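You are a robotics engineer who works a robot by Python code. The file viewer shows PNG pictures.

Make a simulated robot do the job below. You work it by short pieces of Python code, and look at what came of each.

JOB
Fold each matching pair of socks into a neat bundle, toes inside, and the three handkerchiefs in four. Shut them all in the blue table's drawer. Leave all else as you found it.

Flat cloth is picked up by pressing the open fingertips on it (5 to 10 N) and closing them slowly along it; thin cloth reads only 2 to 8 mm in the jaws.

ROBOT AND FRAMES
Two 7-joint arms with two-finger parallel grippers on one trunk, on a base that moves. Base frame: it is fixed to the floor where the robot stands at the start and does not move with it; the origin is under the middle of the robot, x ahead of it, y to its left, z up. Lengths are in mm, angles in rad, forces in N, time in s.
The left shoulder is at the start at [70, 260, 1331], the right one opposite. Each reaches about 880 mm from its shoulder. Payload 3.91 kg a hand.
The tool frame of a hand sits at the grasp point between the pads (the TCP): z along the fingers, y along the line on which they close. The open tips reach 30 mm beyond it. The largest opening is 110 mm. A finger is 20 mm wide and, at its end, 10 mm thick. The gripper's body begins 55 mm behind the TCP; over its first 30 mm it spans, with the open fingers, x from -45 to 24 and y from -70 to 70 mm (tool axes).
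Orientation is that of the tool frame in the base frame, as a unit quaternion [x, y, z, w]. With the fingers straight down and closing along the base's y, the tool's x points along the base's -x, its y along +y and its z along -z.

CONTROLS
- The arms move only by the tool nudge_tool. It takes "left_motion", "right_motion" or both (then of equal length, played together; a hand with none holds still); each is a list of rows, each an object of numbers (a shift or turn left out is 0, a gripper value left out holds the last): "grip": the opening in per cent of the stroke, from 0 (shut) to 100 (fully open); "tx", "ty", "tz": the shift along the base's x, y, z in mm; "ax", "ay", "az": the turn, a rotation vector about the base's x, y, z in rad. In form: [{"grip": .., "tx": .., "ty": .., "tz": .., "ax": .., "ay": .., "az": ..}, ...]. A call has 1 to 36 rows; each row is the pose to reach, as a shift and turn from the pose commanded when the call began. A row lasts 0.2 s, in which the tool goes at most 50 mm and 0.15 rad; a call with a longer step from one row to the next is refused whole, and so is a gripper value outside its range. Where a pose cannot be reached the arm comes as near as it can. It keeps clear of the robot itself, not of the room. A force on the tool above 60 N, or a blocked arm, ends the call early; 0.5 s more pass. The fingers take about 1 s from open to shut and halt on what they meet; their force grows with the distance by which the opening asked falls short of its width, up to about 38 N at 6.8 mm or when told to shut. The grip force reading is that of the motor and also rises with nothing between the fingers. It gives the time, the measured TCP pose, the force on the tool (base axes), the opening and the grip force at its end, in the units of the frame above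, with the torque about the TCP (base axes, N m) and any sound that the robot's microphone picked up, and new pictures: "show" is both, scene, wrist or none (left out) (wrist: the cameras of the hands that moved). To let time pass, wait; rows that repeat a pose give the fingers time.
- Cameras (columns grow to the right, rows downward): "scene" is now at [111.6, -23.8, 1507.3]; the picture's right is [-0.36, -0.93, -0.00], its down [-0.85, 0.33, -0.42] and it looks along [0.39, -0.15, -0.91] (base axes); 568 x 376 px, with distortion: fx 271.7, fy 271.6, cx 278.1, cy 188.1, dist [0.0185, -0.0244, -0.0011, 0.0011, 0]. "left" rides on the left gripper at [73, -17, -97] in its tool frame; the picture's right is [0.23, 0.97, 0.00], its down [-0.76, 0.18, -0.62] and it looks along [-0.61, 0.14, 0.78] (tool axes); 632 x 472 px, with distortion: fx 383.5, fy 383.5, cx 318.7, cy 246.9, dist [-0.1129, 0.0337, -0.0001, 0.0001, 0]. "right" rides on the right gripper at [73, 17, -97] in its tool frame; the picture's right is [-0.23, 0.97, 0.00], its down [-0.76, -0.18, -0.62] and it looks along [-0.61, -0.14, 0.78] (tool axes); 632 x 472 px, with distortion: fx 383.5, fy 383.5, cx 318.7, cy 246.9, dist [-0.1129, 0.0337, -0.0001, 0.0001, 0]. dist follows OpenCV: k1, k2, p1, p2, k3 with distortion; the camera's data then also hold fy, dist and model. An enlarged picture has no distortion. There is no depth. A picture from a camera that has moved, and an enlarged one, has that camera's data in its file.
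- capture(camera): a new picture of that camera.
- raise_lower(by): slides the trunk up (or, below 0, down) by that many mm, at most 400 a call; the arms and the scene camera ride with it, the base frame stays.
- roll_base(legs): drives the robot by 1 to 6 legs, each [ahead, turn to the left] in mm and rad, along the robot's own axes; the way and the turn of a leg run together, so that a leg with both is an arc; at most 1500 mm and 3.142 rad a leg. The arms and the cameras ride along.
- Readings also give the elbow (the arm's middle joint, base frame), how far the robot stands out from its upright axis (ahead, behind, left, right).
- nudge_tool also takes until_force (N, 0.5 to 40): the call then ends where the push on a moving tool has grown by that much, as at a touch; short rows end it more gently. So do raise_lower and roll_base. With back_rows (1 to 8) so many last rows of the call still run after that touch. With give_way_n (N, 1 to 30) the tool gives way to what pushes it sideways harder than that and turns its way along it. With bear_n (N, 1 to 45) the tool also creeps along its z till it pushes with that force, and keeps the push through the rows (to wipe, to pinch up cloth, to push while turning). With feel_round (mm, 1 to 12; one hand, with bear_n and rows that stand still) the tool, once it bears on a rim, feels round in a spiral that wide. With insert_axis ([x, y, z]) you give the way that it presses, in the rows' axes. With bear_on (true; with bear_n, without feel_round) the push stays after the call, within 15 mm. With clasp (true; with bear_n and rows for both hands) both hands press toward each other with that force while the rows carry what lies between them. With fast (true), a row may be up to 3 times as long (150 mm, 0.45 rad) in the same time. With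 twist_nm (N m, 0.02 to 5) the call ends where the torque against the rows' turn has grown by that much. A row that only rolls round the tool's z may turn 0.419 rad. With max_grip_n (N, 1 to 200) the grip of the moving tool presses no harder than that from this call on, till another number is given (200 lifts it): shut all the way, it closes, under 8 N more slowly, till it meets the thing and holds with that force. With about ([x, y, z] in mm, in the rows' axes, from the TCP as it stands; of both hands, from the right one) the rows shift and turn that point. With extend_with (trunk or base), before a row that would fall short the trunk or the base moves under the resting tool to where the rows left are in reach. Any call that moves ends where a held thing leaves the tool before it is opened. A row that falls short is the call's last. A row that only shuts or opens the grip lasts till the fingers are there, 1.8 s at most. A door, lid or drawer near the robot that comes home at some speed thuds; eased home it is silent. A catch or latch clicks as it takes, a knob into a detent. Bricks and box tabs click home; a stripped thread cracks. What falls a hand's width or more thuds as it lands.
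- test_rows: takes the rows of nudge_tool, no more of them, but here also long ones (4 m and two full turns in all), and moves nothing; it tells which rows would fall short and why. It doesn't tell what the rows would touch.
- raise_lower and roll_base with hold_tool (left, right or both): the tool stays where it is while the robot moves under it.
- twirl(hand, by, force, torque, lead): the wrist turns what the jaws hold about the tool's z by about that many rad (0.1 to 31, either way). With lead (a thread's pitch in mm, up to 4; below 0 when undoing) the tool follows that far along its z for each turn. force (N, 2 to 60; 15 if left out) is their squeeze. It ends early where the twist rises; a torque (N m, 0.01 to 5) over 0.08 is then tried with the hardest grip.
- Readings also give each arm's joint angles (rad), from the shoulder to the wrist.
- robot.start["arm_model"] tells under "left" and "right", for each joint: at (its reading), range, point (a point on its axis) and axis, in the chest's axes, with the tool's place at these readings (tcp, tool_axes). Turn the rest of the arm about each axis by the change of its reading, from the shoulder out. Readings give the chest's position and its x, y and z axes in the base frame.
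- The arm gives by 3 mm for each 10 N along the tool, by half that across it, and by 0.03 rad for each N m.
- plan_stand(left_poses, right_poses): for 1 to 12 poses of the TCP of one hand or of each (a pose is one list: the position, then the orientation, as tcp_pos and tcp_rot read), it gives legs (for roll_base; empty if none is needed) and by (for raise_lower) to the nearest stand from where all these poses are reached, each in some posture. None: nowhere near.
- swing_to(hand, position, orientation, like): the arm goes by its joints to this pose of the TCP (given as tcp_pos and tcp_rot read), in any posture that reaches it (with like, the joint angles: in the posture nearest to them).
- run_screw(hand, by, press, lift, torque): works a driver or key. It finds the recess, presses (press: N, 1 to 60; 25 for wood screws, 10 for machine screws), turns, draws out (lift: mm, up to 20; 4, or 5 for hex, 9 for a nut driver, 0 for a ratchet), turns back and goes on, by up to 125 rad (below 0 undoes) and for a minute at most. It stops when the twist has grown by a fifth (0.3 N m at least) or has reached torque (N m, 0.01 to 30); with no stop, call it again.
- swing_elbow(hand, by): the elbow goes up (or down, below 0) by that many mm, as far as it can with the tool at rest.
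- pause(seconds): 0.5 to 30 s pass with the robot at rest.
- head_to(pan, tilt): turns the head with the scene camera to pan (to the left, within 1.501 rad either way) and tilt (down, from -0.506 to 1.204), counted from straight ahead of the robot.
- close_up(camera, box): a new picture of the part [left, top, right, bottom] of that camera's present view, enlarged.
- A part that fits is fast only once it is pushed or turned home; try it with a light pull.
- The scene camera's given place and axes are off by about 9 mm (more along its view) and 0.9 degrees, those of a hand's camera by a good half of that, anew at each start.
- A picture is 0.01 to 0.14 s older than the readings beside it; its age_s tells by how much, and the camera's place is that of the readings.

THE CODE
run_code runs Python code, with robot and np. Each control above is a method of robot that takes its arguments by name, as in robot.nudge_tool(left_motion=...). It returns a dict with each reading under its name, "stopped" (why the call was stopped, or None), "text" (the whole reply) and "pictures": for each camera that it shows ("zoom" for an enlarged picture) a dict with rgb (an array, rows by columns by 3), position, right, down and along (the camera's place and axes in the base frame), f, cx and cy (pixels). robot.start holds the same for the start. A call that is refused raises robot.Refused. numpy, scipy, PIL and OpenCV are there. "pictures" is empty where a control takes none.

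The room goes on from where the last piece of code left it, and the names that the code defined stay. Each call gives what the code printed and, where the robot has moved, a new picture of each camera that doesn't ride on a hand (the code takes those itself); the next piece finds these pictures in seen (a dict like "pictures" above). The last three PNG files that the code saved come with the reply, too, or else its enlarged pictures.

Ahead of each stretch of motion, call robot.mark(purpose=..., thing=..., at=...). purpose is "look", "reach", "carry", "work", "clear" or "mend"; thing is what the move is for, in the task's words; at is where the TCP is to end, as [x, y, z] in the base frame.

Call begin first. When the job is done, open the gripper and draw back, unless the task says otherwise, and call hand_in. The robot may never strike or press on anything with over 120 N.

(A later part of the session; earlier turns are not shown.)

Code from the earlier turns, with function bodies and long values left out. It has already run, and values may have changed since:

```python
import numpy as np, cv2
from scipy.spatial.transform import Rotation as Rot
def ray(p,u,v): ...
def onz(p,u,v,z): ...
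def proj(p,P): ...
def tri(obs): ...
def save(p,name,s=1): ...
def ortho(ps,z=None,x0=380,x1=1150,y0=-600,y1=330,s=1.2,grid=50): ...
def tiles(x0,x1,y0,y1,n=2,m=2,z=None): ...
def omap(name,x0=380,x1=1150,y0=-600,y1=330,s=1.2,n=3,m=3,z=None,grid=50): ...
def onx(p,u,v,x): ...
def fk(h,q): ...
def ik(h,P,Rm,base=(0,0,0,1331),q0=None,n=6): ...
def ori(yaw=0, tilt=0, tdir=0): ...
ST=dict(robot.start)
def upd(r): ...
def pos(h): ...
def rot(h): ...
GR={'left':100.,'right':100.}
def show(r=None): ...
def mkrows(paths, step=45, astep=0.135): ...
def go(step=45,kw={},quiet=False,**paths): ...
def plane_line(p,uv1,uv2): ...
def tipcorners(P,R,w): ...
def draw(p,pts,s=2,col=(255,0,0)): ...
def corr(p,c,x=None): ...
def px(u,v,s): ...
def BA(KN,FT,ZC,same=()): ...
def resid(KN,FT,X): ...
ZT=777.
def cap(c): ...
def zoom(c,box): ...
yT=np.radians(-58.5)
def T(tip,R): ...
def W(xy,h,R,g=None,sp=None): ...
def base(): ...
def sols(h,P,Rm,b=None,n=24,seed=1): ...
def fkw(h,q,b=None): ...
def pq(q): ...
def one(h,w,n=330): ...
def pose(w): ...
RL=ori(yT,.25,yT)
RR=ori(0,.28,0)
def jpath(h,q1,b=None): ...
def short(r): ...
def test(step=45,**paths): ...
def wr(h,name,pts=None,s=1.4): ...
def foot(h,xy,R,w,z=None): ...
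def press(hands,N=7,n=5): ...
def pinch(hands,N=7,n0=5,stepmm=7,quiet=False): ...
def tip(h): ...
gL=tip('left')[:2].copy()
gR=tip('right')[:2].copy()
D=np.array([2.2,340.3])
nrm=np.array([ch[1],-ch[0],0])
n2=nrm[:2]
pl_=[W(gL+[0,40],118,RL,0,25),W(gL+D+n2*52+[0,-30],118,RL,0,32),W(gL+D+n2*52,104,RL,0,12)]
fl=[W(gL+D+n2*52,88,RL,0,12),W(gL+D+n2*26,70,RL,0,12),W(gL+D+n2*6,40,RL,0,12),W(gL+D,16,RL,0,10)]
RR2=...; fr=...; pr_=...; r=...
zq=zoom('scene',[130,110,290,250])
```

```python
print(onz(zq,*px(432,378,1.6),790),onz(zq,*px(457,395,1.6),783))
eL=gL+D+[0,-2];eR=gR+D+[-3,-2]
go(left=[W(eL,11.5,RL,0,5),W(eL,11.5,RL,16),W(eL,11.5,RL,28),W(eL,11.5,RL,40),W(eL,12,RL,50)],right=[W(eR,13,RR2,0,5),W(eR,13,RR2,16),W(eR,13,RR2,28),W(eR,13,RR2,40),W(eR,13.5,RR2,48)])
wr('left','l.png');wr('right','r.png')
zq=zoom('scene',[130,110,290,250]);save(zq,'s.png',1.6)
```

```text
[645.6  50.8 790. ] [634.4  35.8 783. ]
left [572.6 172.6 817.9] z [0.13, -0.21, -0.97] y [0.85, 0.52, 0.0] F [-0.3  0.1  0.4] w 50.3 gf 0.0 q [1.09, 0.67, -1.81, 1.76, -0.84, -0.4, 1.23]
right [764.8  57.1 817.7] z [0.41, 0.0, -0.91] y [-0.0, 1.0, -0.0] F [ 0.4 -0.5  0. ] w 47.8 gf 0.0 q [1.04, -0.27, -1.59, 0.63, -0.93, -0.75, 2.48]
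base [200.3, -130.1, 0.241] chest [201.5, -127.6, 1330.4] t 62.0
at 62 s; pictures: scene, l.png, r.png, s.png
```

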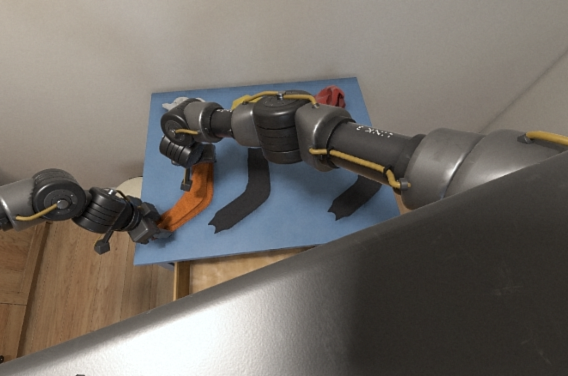

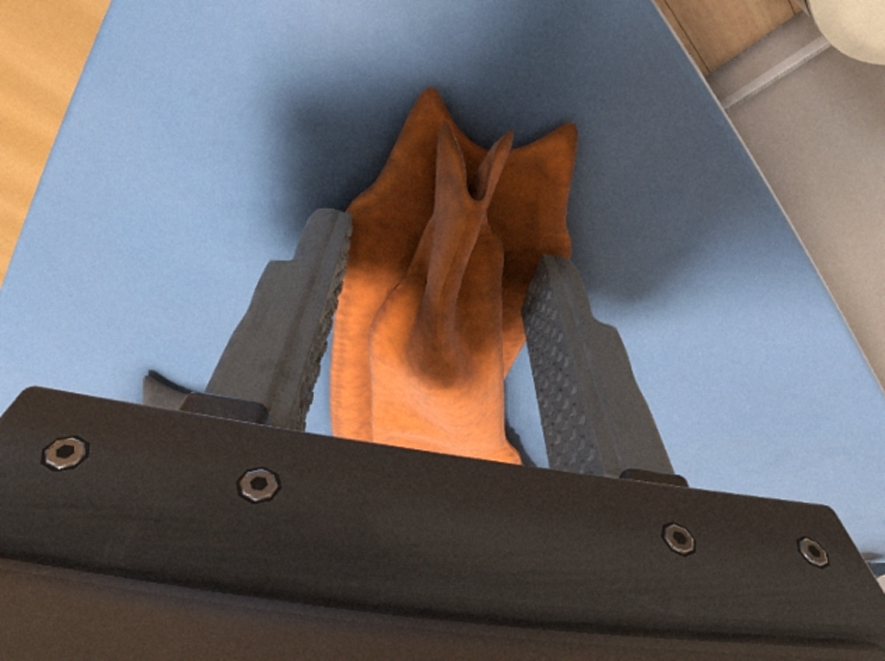

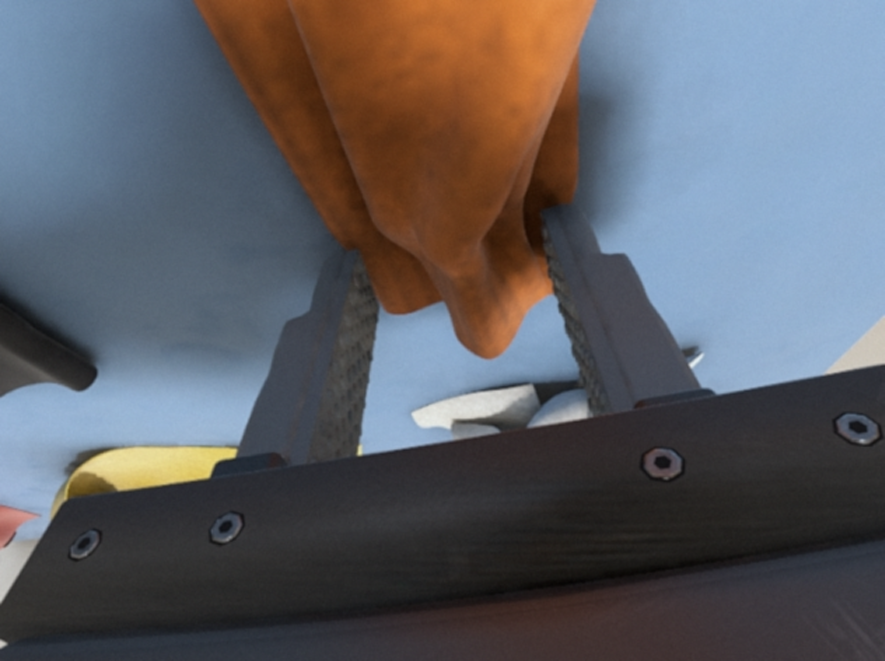

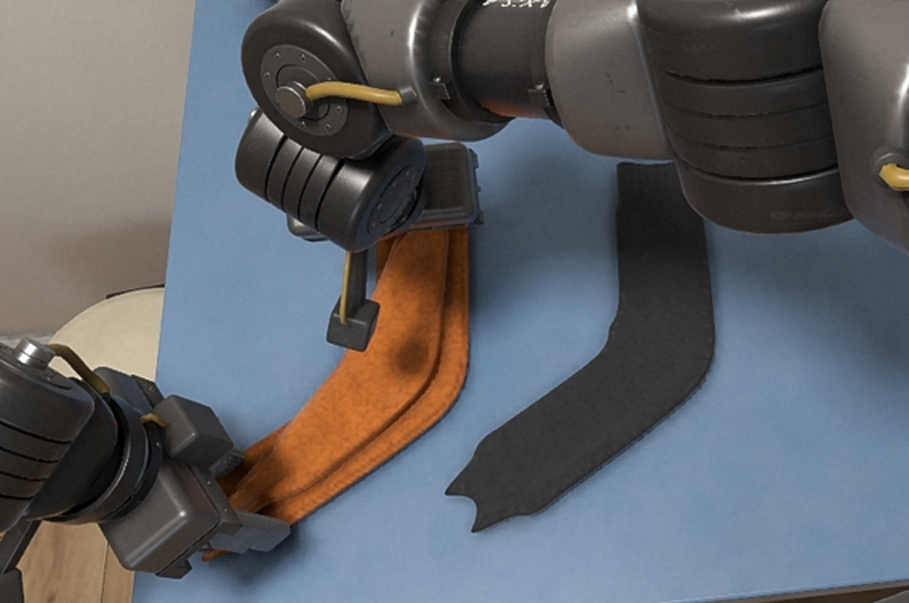

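```python
robot.mark(purpose='clear',thing='orange sock',at=[715,-300,890])
pr=[W([765,50],55,ori(0.05,.45,0),50,22),W([745,-100],75,ori(.1,.42,0),50),W([725,-300],85,ori(0,.3,0),50)]
r=test(right=pr)
if 'every row' in r['text']: go(right=pr)
def dirv(a): return np.array([np.cos(a),np.sin(a)])
def foldpath(F,a0,a1,r0,r1,h0,h1,t0,t1,n=8,g=0,sp=14,bulge=1.0,yawoff=0):
    # a0: azimuth from grasp toward F; a1: azimuth from F to landing; tilt is toward the travel direction
    out=[]
    for i in range(1,n+1):
        s=i/n;th=np.pi*s;r_=r0+(r1-r0)*s
        xy=F-dirv(a0)*r_*np.cos(th) if s<.5 else F-dirv(a1)*r_*np.cos(th)
        a=a0+(a1-a0)*s
        out.append(W(xy,h0+(h1-h0)*s+bulge*r_*np.sin(th),ori(a+yawoff,t0+(t1-t0)*min(1,s*1.25),a),g,sp))
    return out
F1=np.array([607,120.])
for t1 in (-.4,-.6,-.8,-1.0):
    test(left=foldpath(F1,yT,np.radians(-35),55,50,8,32,.25,t1,bulge=.8))
T3=omap('o.png',500,860,-60,260,s=2.6,n=2,m=2,z=ZT+10)
```

```text
11 rows: every row is in reach
left [572.7 172.6 817.8] z [0.13, -0.21, -0.97] y [0.85, 0.52, 0.0] F [-0.4  0.   0.6] w 50.3 gf 0.1 q [1.09, 0.67, -1.81, 1.77, -0.84, -0.4, 1.23]
right [ 715.7 -300.5  890.3] z [0.29, -0.0, -0.96] y [0.0, 1.0, 0.0] F [ 0.2 -0.1  0. ] w 50.7 gf 0.0 q [0.05, 0.0, 0.1, 2.02, -0.22, -1.77, 0.35]
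base [200.3, -130.1, 0.241] chest [201.7, -127.5, 1330.2] t 66.3
15 rows: every row is in reach
15 rows: left hand would fall short: row 14, 15 (row 14: joint 2, 3, 5 at its end; short by 10.0 mm and 0.052 rad; another posture of the arm reaches the last pose; )
15 rows: left hand would fall short: row 11, 12, 13, 14, 15 (row 11: joint 2, 3, 5 at its end; short by 4.0 mm and 0.035 rad; no clear posture reaches the last pose from here; it does with the base 100.0 mm ahead and 0.0 to the left and the trunk moved by -150.0; it does with the tool turned by [0.0, -0.454, -0.262] rad about the base axes; )
15 rows: left hand would fall short: row 10, 11, 12, 13, 14, 15 (row 10: joint 2, 3, 5 at its end; short by 9.0 mm and 0.07 rad; no clear posture reaches the last pose from here; it does with the base 200.0 mm ahead and 0.0 to the left and the trunk moved by -150.0; )
at 66 s; pictures: scene, o.png
```

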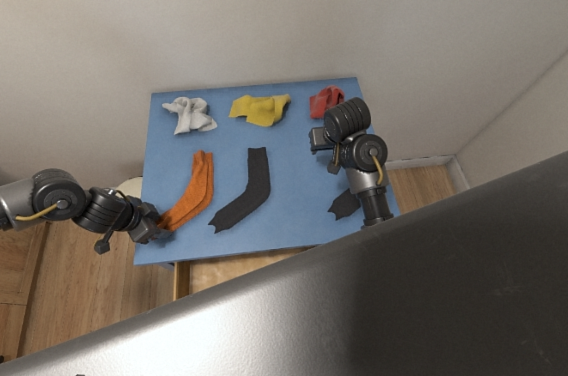

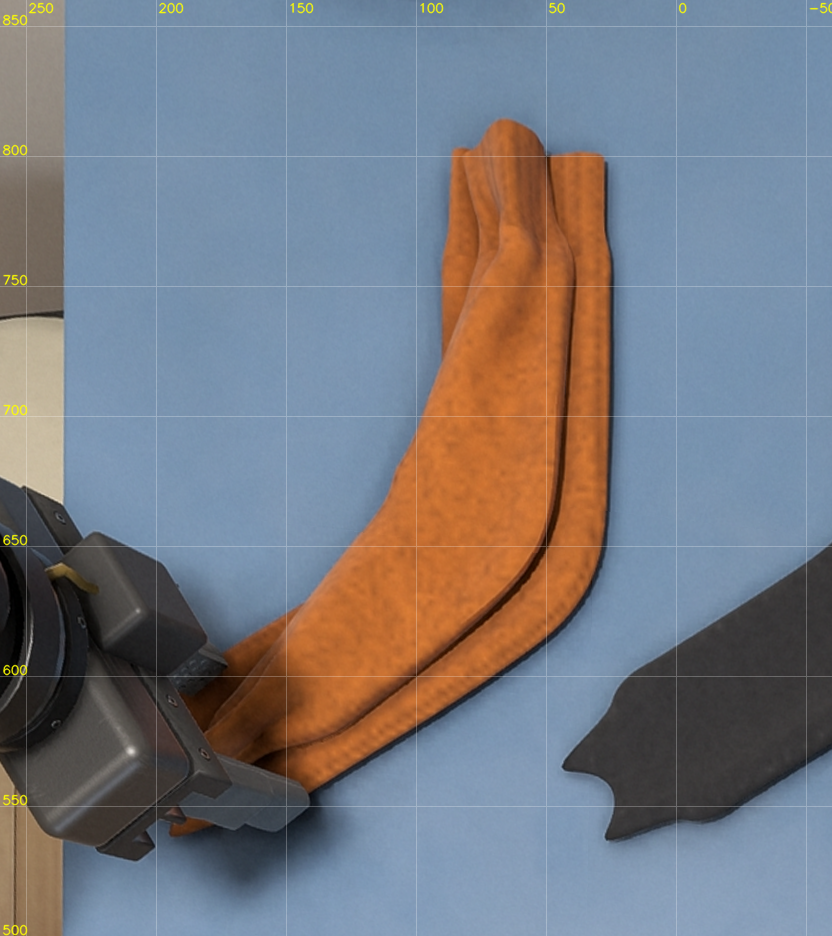

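```python
robot.mark(purpose='work',thing='orange socks: fold the toes in',at=[655,85,835])
r=pinch(['left'],7,4,stepmm=10)
wr('left','l.png')
fp=foldpath(F1,yT,np.radians(-35),55,50,8,32,.25,-.5,bulge=.8)
r=test(left=fp)
```

```text
left [574.2 171.6 813.1] z [0.13, -0.21, -0.97] y [0.85, 0.52, 0.0] F [0.  0.2 7.7] w 4.8 gf 38.1 q [1.07, 0.67, -1.8, 1.75, -0.82, -0.4, 1.21]
right [ 715.5 -300.4  890.5] z [0.29, -0.0, -0.96] y [0.0, 1.0, 0.0] F [ 0.3 -0.4  0. ] w 50.7 gf 0.0 q [0.05, 0.0, 0.1, 2.01, -0.22, -1.77, 0.35]
base [200.3, -130.1, 0.241] chest [201.0, -128.1, 1330.3] t 70.1
left tip [578.2 165.2 784.1]
15 rows: left hand would fall short: row 15 (row 15: the arm would meet the robot's body; short by 4.0 mm and 0.017 rad; another posture of the arm reaches the last pose; )
at 72 s; pictures: scene, l.png
```

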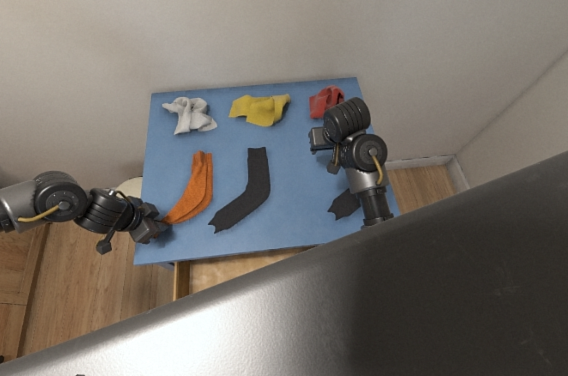

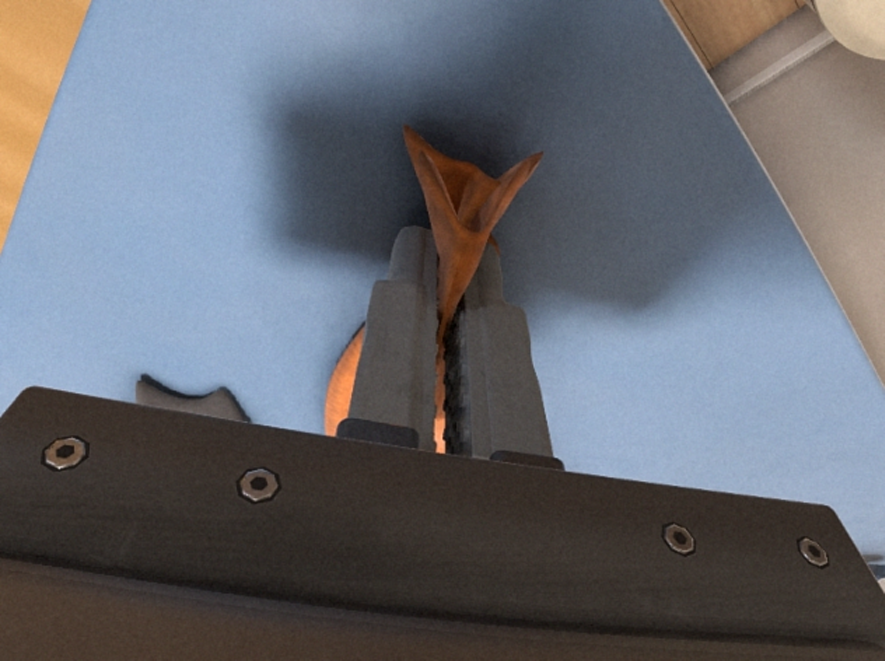

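```python
fp=foldpath(F1,yT,np.radians(-35),55,52,8,34,.25,-.45,bulge=.75)
go(left=fp)
wr('left','l.png');wr('right','r.png')
zq=zoom('scene',[140,130,270,250]);save(zq,'s.png',1.7)
```

```text
left [659.7  82.  835.5] z [-0.36, 0.25, -0.9] y [0.58, 0.82, -0.0] F [ 0.1 -0.1  0. ] w 4.8 gf 37.7 q [1.26, -0.31, -2.38, 0.61, -1.36, 0.45, 1.7]
right [ 715.8 -300.3  890.5] z [0.29, -0.0, -0.96] y [0.0, 1.0, 0.0] F [ 0.4 -0.6 -0.2] w 50.7 gf 0.1 q [0.05, -0.01, 0.12, 2.01, -0.26, -1.77, 0.37]
base [200.3, -130.1, 0.241] chest [201.5, -127.9, 1330.4] t 77.4
at 78 s; pictures: scene, l.png, r.png, s.png
```

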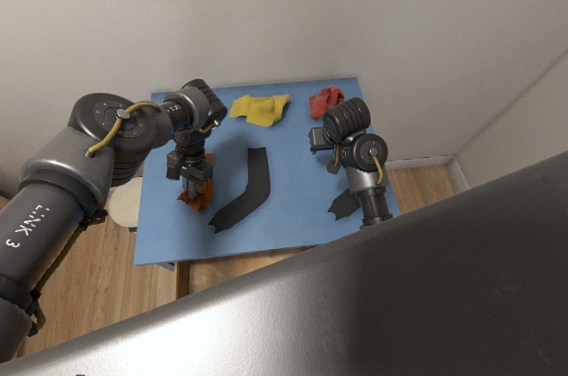

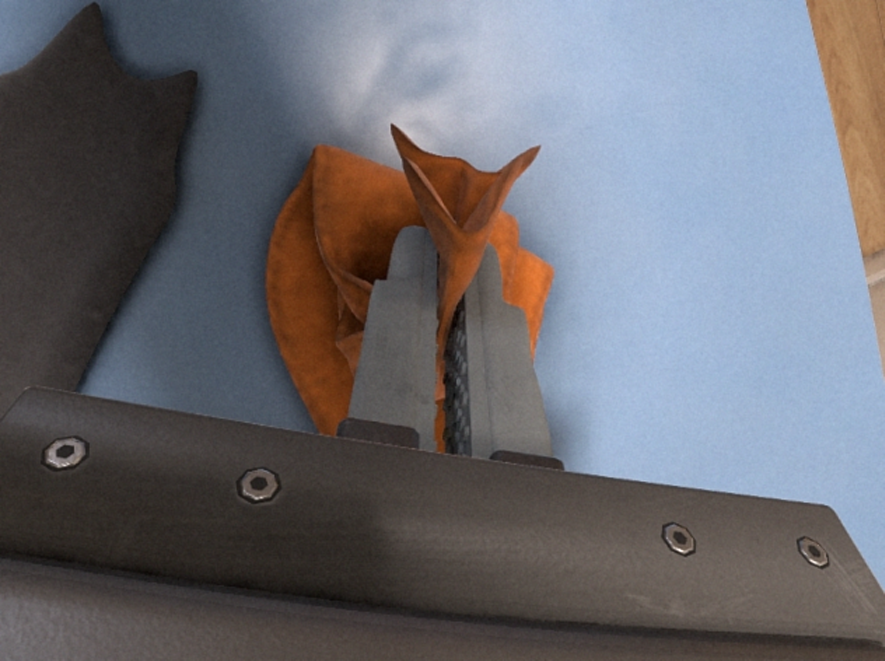

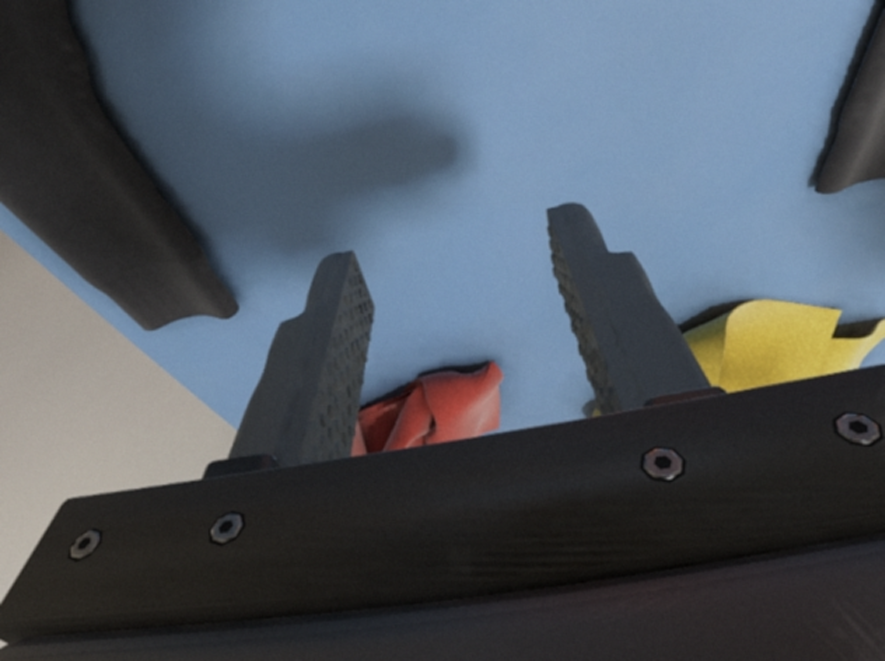

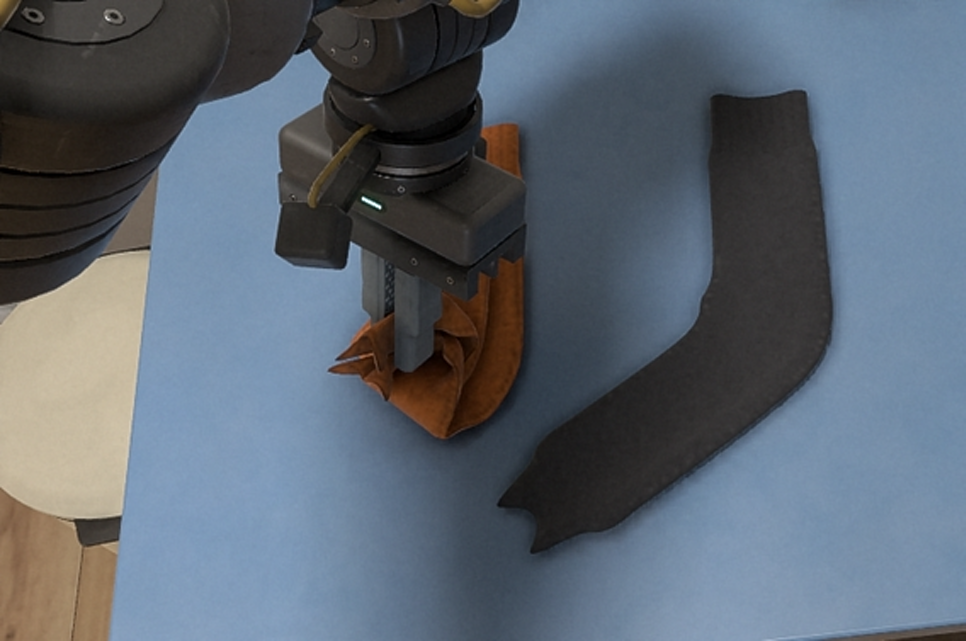

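```python
a1=np.radians(-24)
fp=[W([668,78],40,ori(np.radians(-28),-.38,np.radians(-28)),0,12),W([692,67],30,ori(a1,-.25,a1),0,12)]
r=test(left=fp)
if 'every row' in r['text']: go(left=fp)
wr('left','l.png')
zq=zoom('scene',[140,130,270,250]);save(zq,'s.png',1.7)
```

```text
5 rows: every row is in reach
left [698.5  64.1 835.9] z [-0.23, 0.1, -0.97] y [0.41, 0.91, 0.0] F [ 0.1 -0.2  0.1] w 4.8 gf 37.9 q [1.28, -0.21, -2.16, 0.68, -1.25, 0.28, 1.89]
right [ 715.8 -300.2  890.4] z [0.29, -0.0, -0.96] y [0.0, 1.0, 0.0] F [ 0.6 -0.5  0.1] w 50.7 gf 0.1 q [0.05, -0.01, 0.12, 2.01, -0.26, -1.77, 0.37]
base [200.3, -130.1, 0.241] chest [201.5, -128.0, 1330.4] t 79.4
at 80 s; pictures: scene, l.png, s.png
```

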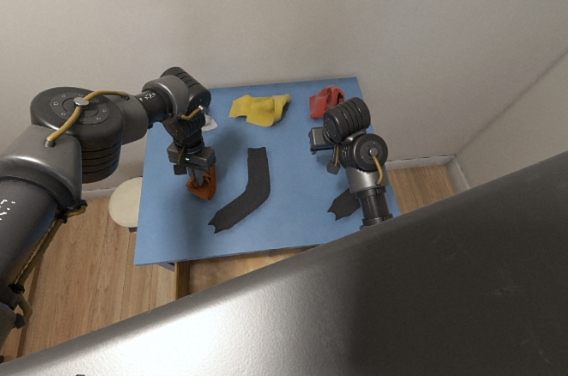

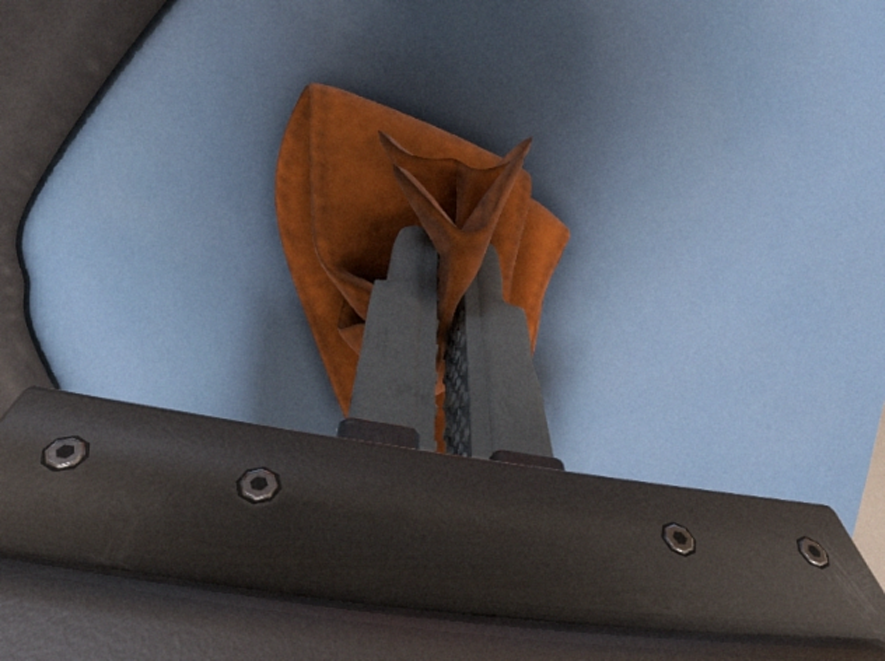

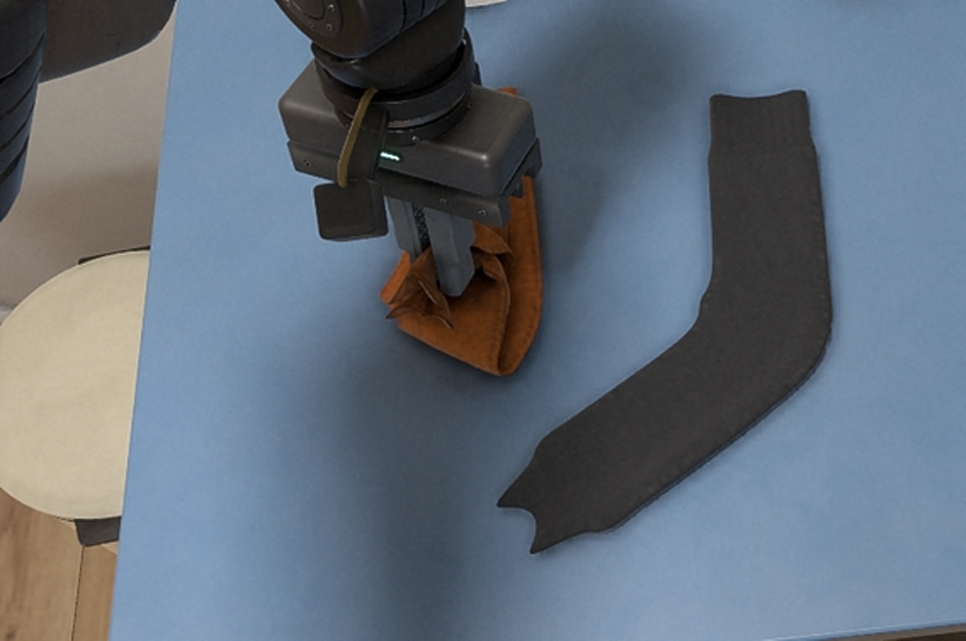

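```python
for nm,uv,z in [('foldR',(505,376),787),('foldL',(381,295),787),('heel',(543,300),781),('edge',(530,180),781),('cuff',(512,88),781),('toe1',(387,318),815),('toe2',(452,327),815)]:
    print(nm,onz(zq,*px(*uv,1.7),z))
Lq=cap('left')
for nm,uv,z in [('foldR',(308,84),787),('foldL',(570,232),787),('heel',(276,190),781),('edge',(345,410),781)]:
    print(nm,onz(Lq,*px(*uv,1.4),z))
print(tip('left'))
```

```text
foldR [637.3  38.7 787. ]
foldL [694.2 106.2 787. ]
heel [683.7  18.4 781. ]
edge [762.4  24.1 781. ]
cuff [827.7  33.6 781. ]
toe1 [665.5  94.1 815. ]
toe2 [656.2  60.  815. ]
foldR [639.1  41.2 787. ]
foldL [695.2 108.1 787. ]
heel [665.5  22.4 781. ]
edge [744.8  22.4 781. ]
[691.7  67.2 806.8]
at 80 s; pictures: none, as the robot has not moved
```

```python
robot.mark(purpose='mend',thing='orange socks: lay the foot out again',at=[575,168,815])
RL0=ori(yT,.1,yT)
bp=[W([672,76],55,ori(np.radians(-32),-.2,np.radians(-32)),0,16),W([635,103],62,ori(np.radians(-45),-.05,np.radians(-45)),0,16),W([598,140],40,RL0,0,16),W([580,164],14,RL0,0,12)]
r=test(left=bp)
if 'every row' in r['text']: go(left=bp)
wr('left','l.png')
T3=omap('o.png',500,860,-60,260,s=2.6,n=2,m=2,z=ZT+8)
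```

```text
15 rows: every row is in reach
left [578.9 166.7 821. ] z [0.05, -0.09, -0.99] y [0.85, 0.53, -0.0] F [ 0.2 -0.4  0.1] w 4.6 gf 38.1 q [1.3, 0.48, -2.12, 1.73, -0.83, -0.33, 1.49]
right [ 715.8 -300.3  890.4] z [0.29, -0.0, -0.96] y [0.0, 1.0, 0.0] F [ 0.4 -0.3  0.1] w 50.7 gf 0.1 q [0.05, -0.01, 0.12, 2.01, -0.26, -1.77, 0.37]
base [200.3, -130.1, 0.241] chest [201.5, -127.9, 1331.2] t 83.0
at 83 s; pictures: scene, l.png, o.png
```

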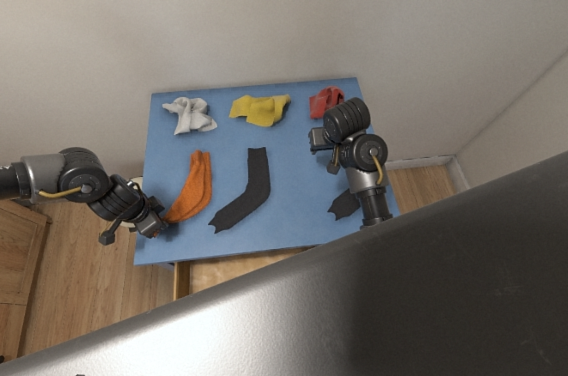

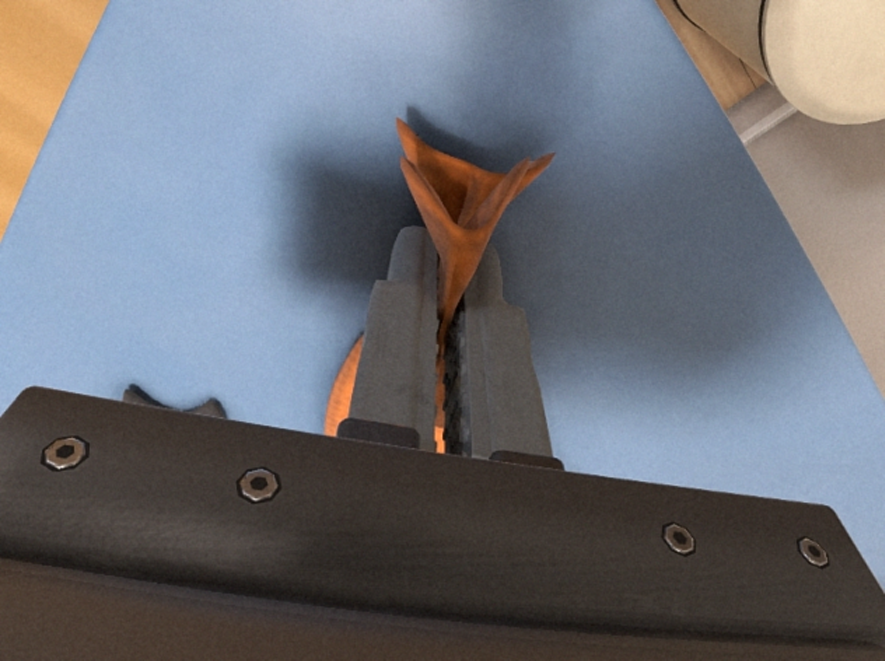

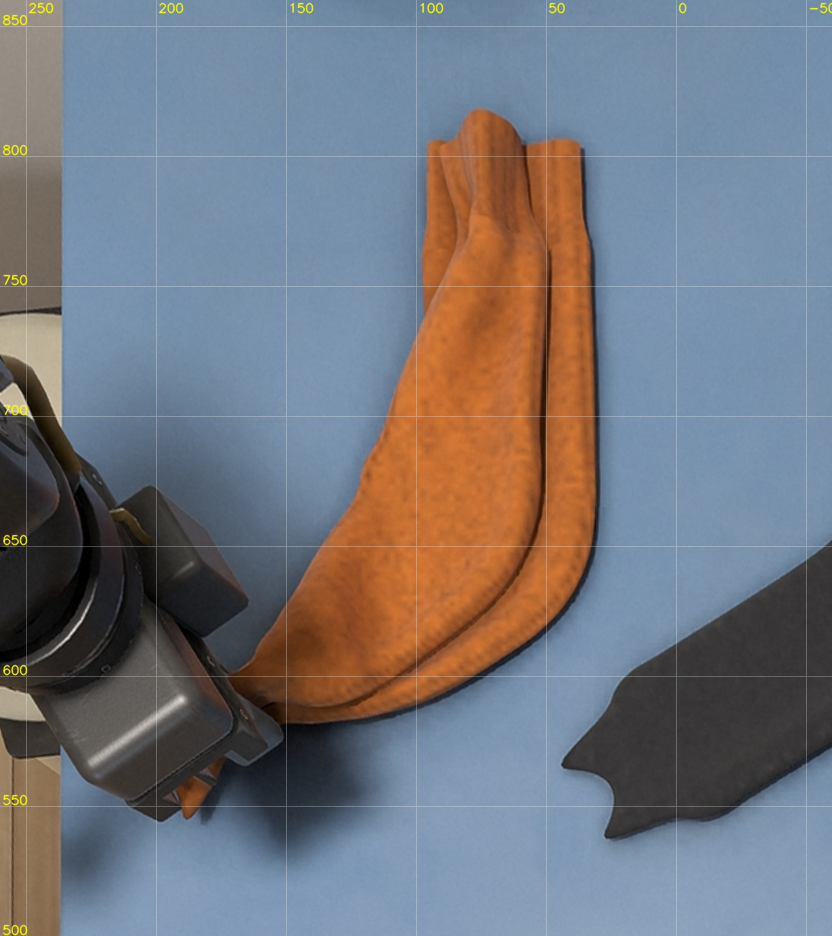

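```python
def spread(hands,w,N=4,n0=2,stepmm=12):
    n=int(np.ceil(w/stepmm));rows={}
    for h in hands:
        rows[h+'_motion']=[{'grip':GR[h]}]*n0+[{'grip':float(a/1.1)} for a in np.linspace(max(14,w/n),w,n)];GR[h]=w/1.1
    r=upd(robot.nudge_tool(**rows,bear_n=N));show(r)
    for h in hands: print(h,'tip',tip(h))
go(left=[W([579,165],7,RL0,0,8)],quiet=True)
spread(['left'],50)
wr('left','l.png')
```

```text
left [576.9 167.3 812.5] z [0.05, -0.09, -0.99] y [0.86, 0.52, 0.0] F [-0.8 -0.5  3.6] w 50.3 gf 0.1 q [1.28, 0.48, -2.12, 1.72, -0.81, -0.34, 1.46]
right [ 715.5 -300.4  890.5] z [0.29, -0.0, -0.96] y [0.0, 1.0, 0.0] F [ 0.4 -0.4  0.1] w 50.7 gf 0.0 q [0.05, -0.01, 0.12, 2.01, -0.26, -1.77, 0.37]
base [200.3, -130.1, 0.241] chest [201.1, -128.0, 1331.2] t 86.8
left tip [578.5 164.7 782.7]
at 87 s; pictures: scene, l.png
```

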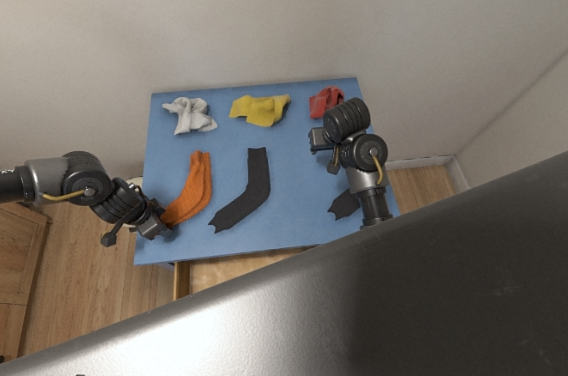

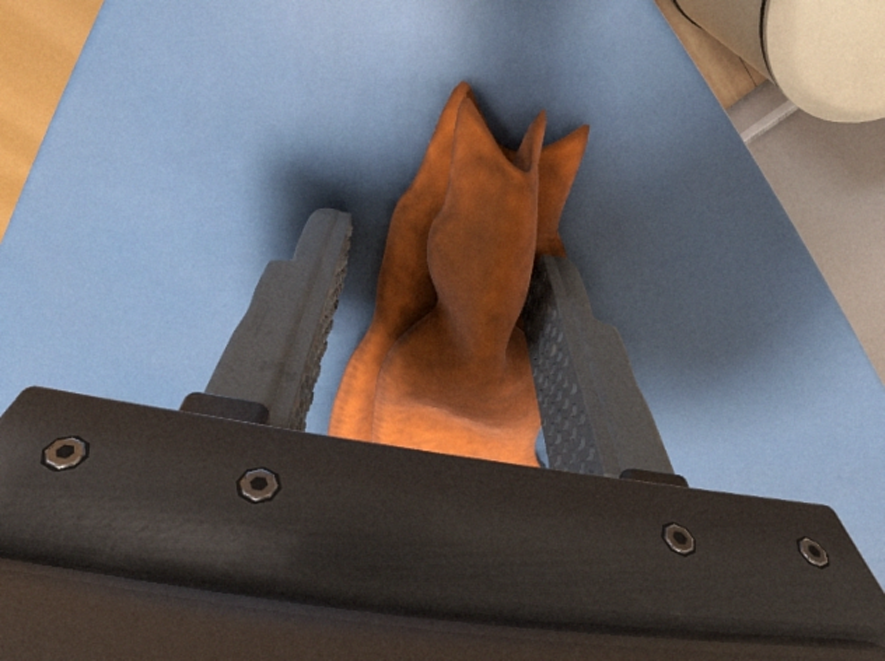

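```python
Lq=cap('left')
t1=onz(Lq,*px(463,85,1.4),783);t2=onz(Lq,*px(588,126,1.4),783);print(t1,t2)
tm=(t1+t2)[:2]/2;af=np.radians(-57)
gT=tm+dirv(af)*21
RA=ori(af+np.pi/2,.1,af+np.pi/2)
pth=[W([578,166],42,RL0,48,18),W(gT,42,RA,34),W(gT,32,RA,34)]
r=test(left=pth)
if 'every row' in r['text']: go(left=pth)
wr('left','l.png',foot('left',gT,RA,34))
```

```text
[548.7 202.6 783. ] [574.9 216.3 783. ]
16 rows: every row is in reach
left [570.3 190.6 837.4] z [0.08, 0.05, -1.0] y [-0.55, 0.84, -0.0] F [-0.1 -0.2 -0.1] w 34.5 gf 0.0 q [0.92, 0.57, -1.41, 1.75, -1.44, -0.67, 3.01]
right [ 715.8 -300.4  890.2] z [0.29, -0.0, -0.96] y [0.0, 1.0, 0.0] F [ 0.7 -0.5  0.2] w 50.7 gf 0.0 q [0.05, -0.01, 0.12, 2.01, -0.26, -1.77, 0.37]
base [200.3, -130.1, 0.241] chest [201.5, -128.0, 1331.3] t 90.6
at 91 s; pictures: scene, l.png
```

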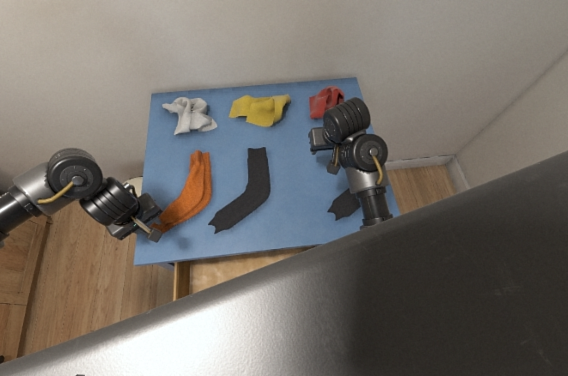

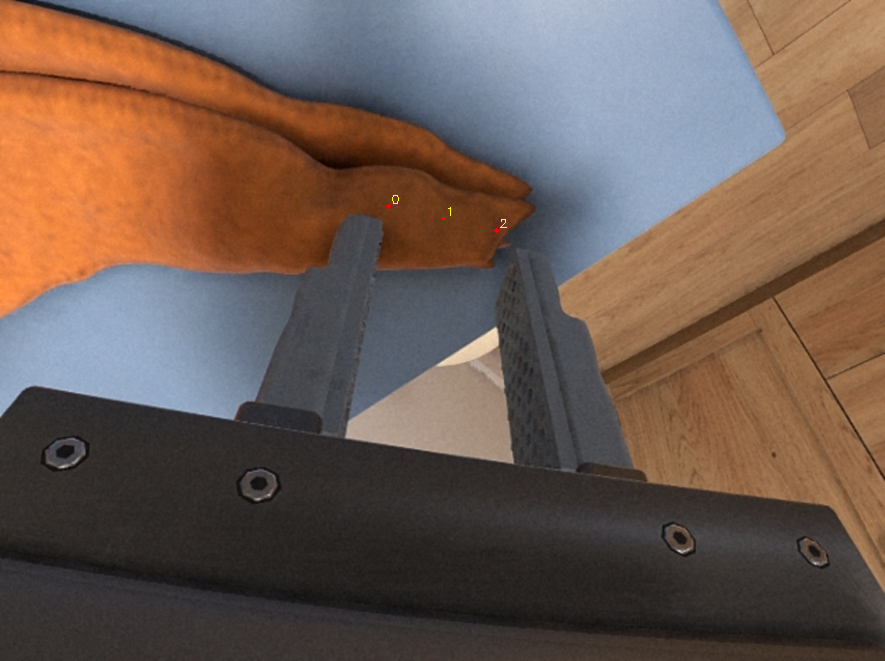

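```python
def oriA(yaw,lean,adir,tilt=0):
    # yaw, own tilt (about the closing axis), then lean of the tips toward azimuth adir
    ax=np.array([np.sin(adir),-np.cos(adir),0])
    return Rot.from_rotvec(ax*lean).as_matrix()@ori(yaw,tilt,yaw)
def arc(P0,F,P1,h0,h1,Rs,n=8,top=None,sp=16,g=0):
    P0,F,P1=[np.array(a,float) for a in(P0,F,P1)];out=[]
    top=top if top is not None else .5*(np.linalg.norm(P0-F)+np.linalg.norm(P1-F))
    for i in range(1,n+1):
        s=i/n;th=np.pi*s
        xy=F+(P0-F)*np.cos(th) if s<.5 else F-(P1-F)*np.cos(th)
        out.append(W(xy,h0+(h1-h0)*s+(top-(h0+h1)/2)*np.sin(th),Rs(s),g,sp))
    return out
yA=af+np.pi/2
F1=np.array([622,105.]);E1=np.array([697,72.])
print(np.linalg.norm(gT-F1))
for dy,ln,tt in ((0,0,.1),(-.15,0,.1),(-.15,-.2,.1),(-.15,0,.3),(0,0,.3)):
    Rs=lambda s:oriA(yA+dy*min(1,3*s),ln*s,-.6,.1+(tt-.1)*min(1,3*s))
    test(left=[W(gT,6,RA)]+arc(gT,F1,E1,6,22,Rs,top=92))
```

```text
99.59030533449308
21 rows: left hand would fall short: row 4, 5, 6, 7, 8, 9, 10, 11, 12, 13, 14, 15, 16, 17 (row 4: joint 5, 7 at its end; short by 6.0 mm and 0.0 rad; another posture of the arm reaches the last pose; )
21 rows: left hand would fall short: row 6, 7, 8, 9, 10, 11, 12, 13, 14, 15 (row 6: joint 5, 7 at its end; short by 8.0 mm and 0.017 rad; another posture of the arm reaches the last pose; )
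22 rows: left hand would fall short: row 5, 6, 7, 8, 9, 10, 11, 12, 13, 14, 15, 16 (row 5: joint 5, 7 at its end; short by 7.0 mm and 0.017 rad; another posture of the arm reaches the last pose; )
21 rows: left hand would fall short: row 5, 6, 7, 8, 9, 10, 11, 12, 13, 14, 15, 16, 17 (row 5: joint 5, 7 at its end; short by 13.0 mm and 0.035 rad; another posture of the arm reaches the last pose; )
21 rows: left hand would fall short: row 4, 5, 6, 7, 8, 9, 10, 11, 12, 13, 14, 15, 16, 17, 18, 19 (row 4: joint 5, 7 at its end; short by 12.0 mm and 0.035 rad; another posture of the arm reaches the last pose; )
at 91 s; pictures: scene
```

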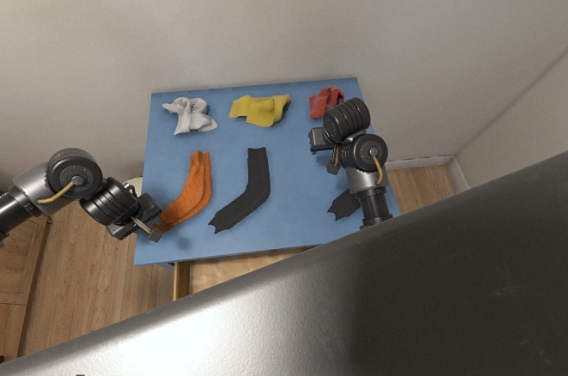

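```python
for dy,ln,ad in ((0,.3,-.9),(-.1,.3,-.9),(-.1,.45,-.9),(-.2,.3,-.9),(-.1,.3,-1.5),(-.25,.45,-.6)):
    Rs=lambda s:oriA(yA+dy*min(1,4*s),ln*np.sin(np.pi*s)**.8 if s<1 else 0,ad,.1*(1-s))
    print(dy,ln,ad,end=' ');test(left=[W(gT,6,RA)]+arc(gT,F1,E1,6,22,Rs,top=92))
```

```text
0 0.3 -0.9 21 rows: every row is in reach
-0.1 0.3 -0.9 21 rows: every row is in reach
-0.1 0.45 -0.9 21 rows: every row is in reach
-0.2 0.3 -0.9 21 rows: every row is in reach
-0.1 0.3 -1.5 22 rows: every row is in reach
-0.25 0.45 -0.6 21 rows: every row is in reach
at 91 s; pictures: scene
```

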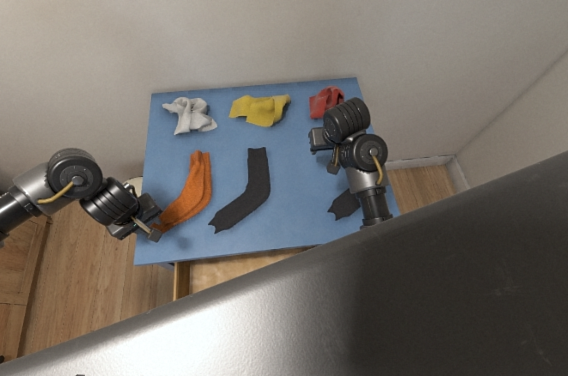

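```python
robot.mark(purpose='work',thing='orange socks: fold the toes in',at=[690,75,828])
go(left=[W(gT+dirv(af)*1,9,RA,34,12)],quiet=True)
pinch(['left'],7,3,stepmm=8)
wr('left','l0.png')
F1=np.array([619,119.]);E1=np.array([688,76.])
Rs=lambda s:oriA(yA,.3*np.sin(np.pi*s)**.8 if s<1 else 0,-.9,.1*(1-s))
ap=arc(tip('left')[:2],F1,E1,6,20,Rs,top=88)
if ST['left_grip_width']>2:
    go(left=ap[:4])
wr('left','l.png')
zq=zoom('scene',[130,130,270,250]);save(zq,'s.png',1.7)
```

```text
left [572.6 189.1 815. ] z [0.08, 0.05, -1.0] y [-0.55, 0.84, -0.01] F [-0.9  0.2  7.4] w 4.4 gf 37.2 q [0.92, 0.56, -1.48, 1.69, -1.32, -0.66, 2.93]
right [ 715.3 -300.5  890.7] z [0.29, -0.0, -0.96] y [0.0, 1.0, 0.0] F [ 0.1 -0.4  0.1] w 50.7 gf 0.1 q [0.05, -0.01, 0.12, 2.01, -0.26, -1.77, 0.37]
base [200.3, -130.1, 0.241] chest [200.7, -128.3, 1331.2] t 94.6
left tip [575.1 190.5 785.1]
left [611.4 125.7 891.1] z [0.22, -0.2, -0.95] y [-0.52, 0.8, -0.29] F [-0.5  0.1  0.5] w 4.2 gf 38.5 q [0.96, 0.58, -1.34, 1.87, -1.25, -0.57, 2.98]
right [ 715.7 -300.2  890.5] z [0.29, -0.0, -0.96] y [0.0, 1.0, -0.0] F [ 0.4 -0.4  0.1] w 50.7 gf 0.1 q [0.05, -0.01, 0.12, 2.01, -0.26, -1.77, 0.37]
base [200.3, -130.1, 0.241] chest [201.4, -127.7, 1331.1] t 96.9
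at 97 s; pictures: scene, l0.png, l.png, s.png
```

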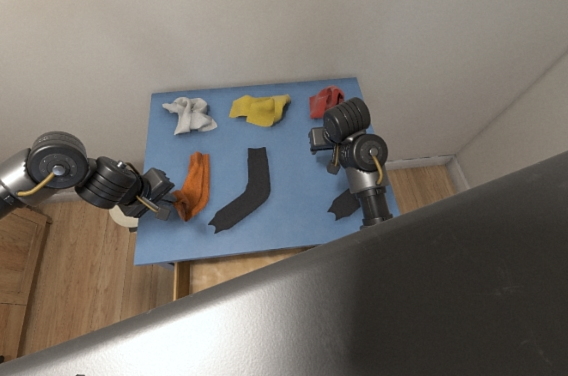

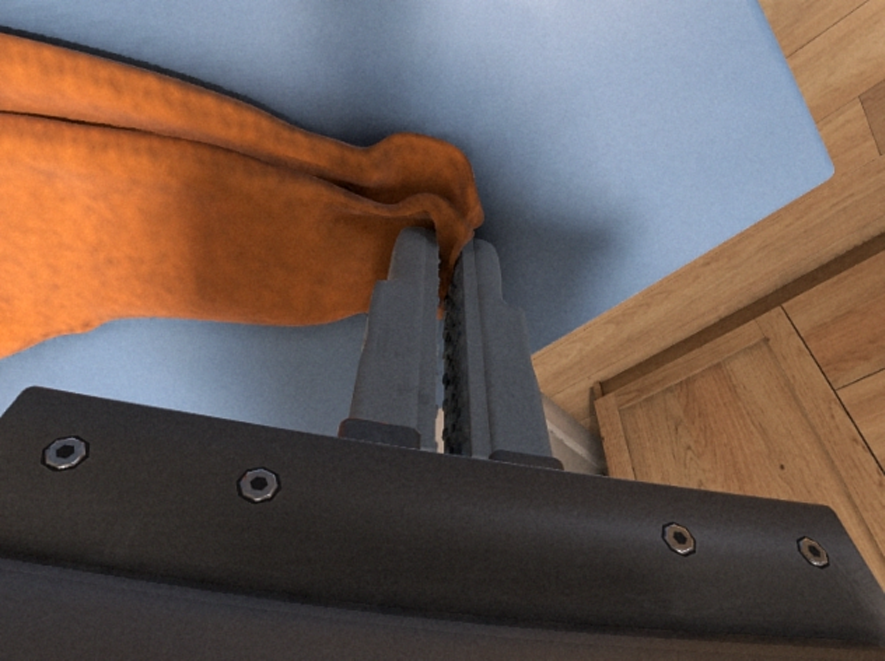

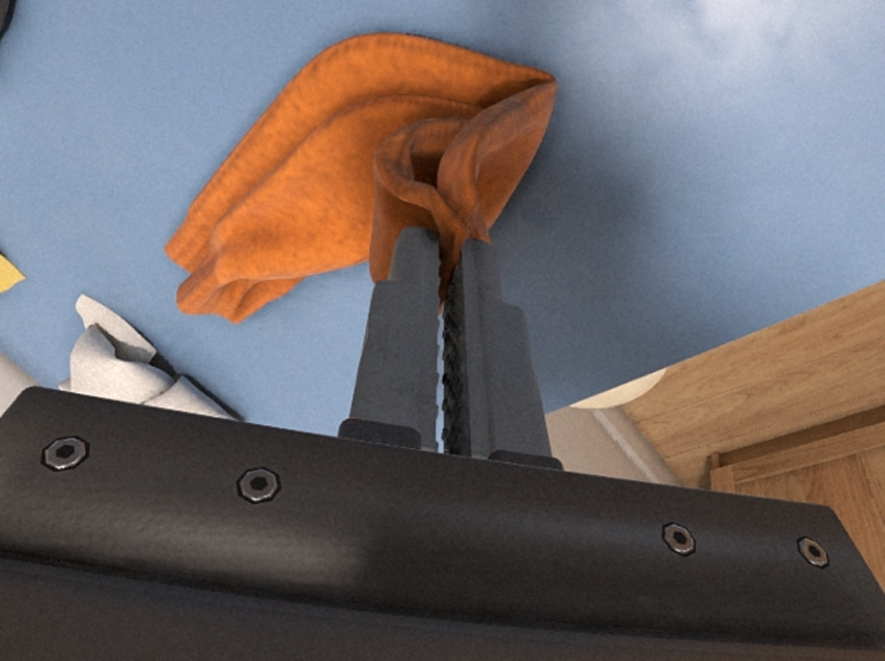

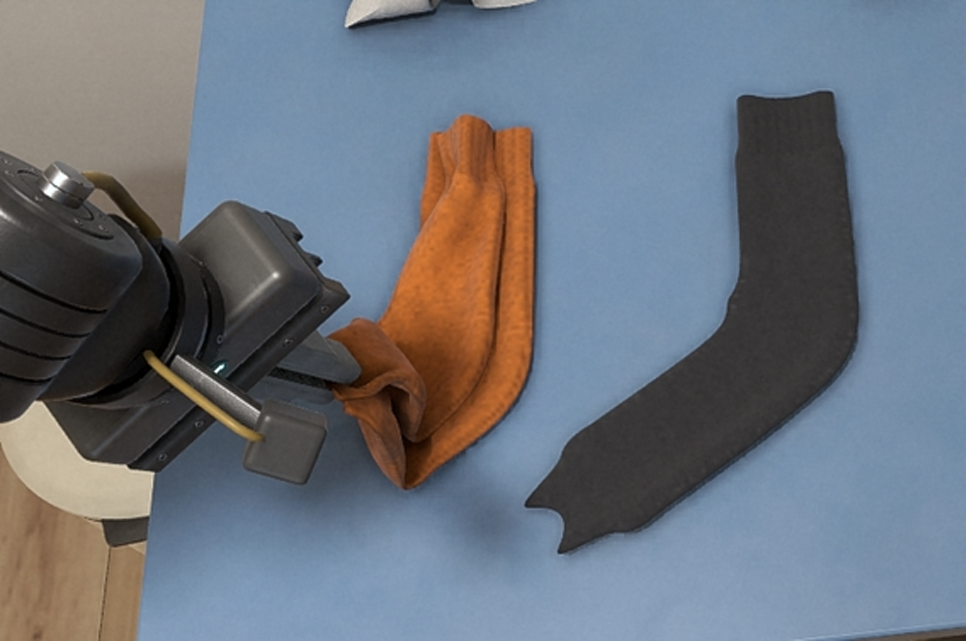

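```python
Rs=lambda s:oriA(yA+.2*max(0,s-.6)/.4,.3*np.sin(np.pi*s)**.8-.15*max(0,s-.6)/.4 if s<1 else -.15,-.7,.1*(1-s))
ap=arc(gT,F1,np.array([692,76.]),6,22,Rs,top=92)
r=test(left=ap[4:])
if 'every row' in r['text']: go(left=ap[4:])
wr('left','l.png')
zq=zoom('scene',[130,130,270,250]);save(zq,'s.png',1.7)
```

```text
11 rows: every row is in reach
left [695.7  72.9 828.7] z [-0.11, 0.1, -0.99] y [-0.69, 0.71, 0.15] F [ 0.4 -0.8  0.5] w 4.1 gf 38.4 q [1.11, -0.03, -1.52, 0.79, -1.44, -0.39, 2.92]
right [ 715.7 -300.5  890.4] z [0.29, -0.0, -0.96] y [0.0, 1.0, 0.0] F [ 0.7 -0.2 -0.3] w 50.7 gf 0.1 q [0.05, -0.01, 0.12, 2.01, -0.26, -1.77, 0.37]
base [200.3, -130.1, 0.241] chest [201.3, -128.2, 1330.1] t 99.7
at 100 s; pictures: scene, l.png, s.png
```

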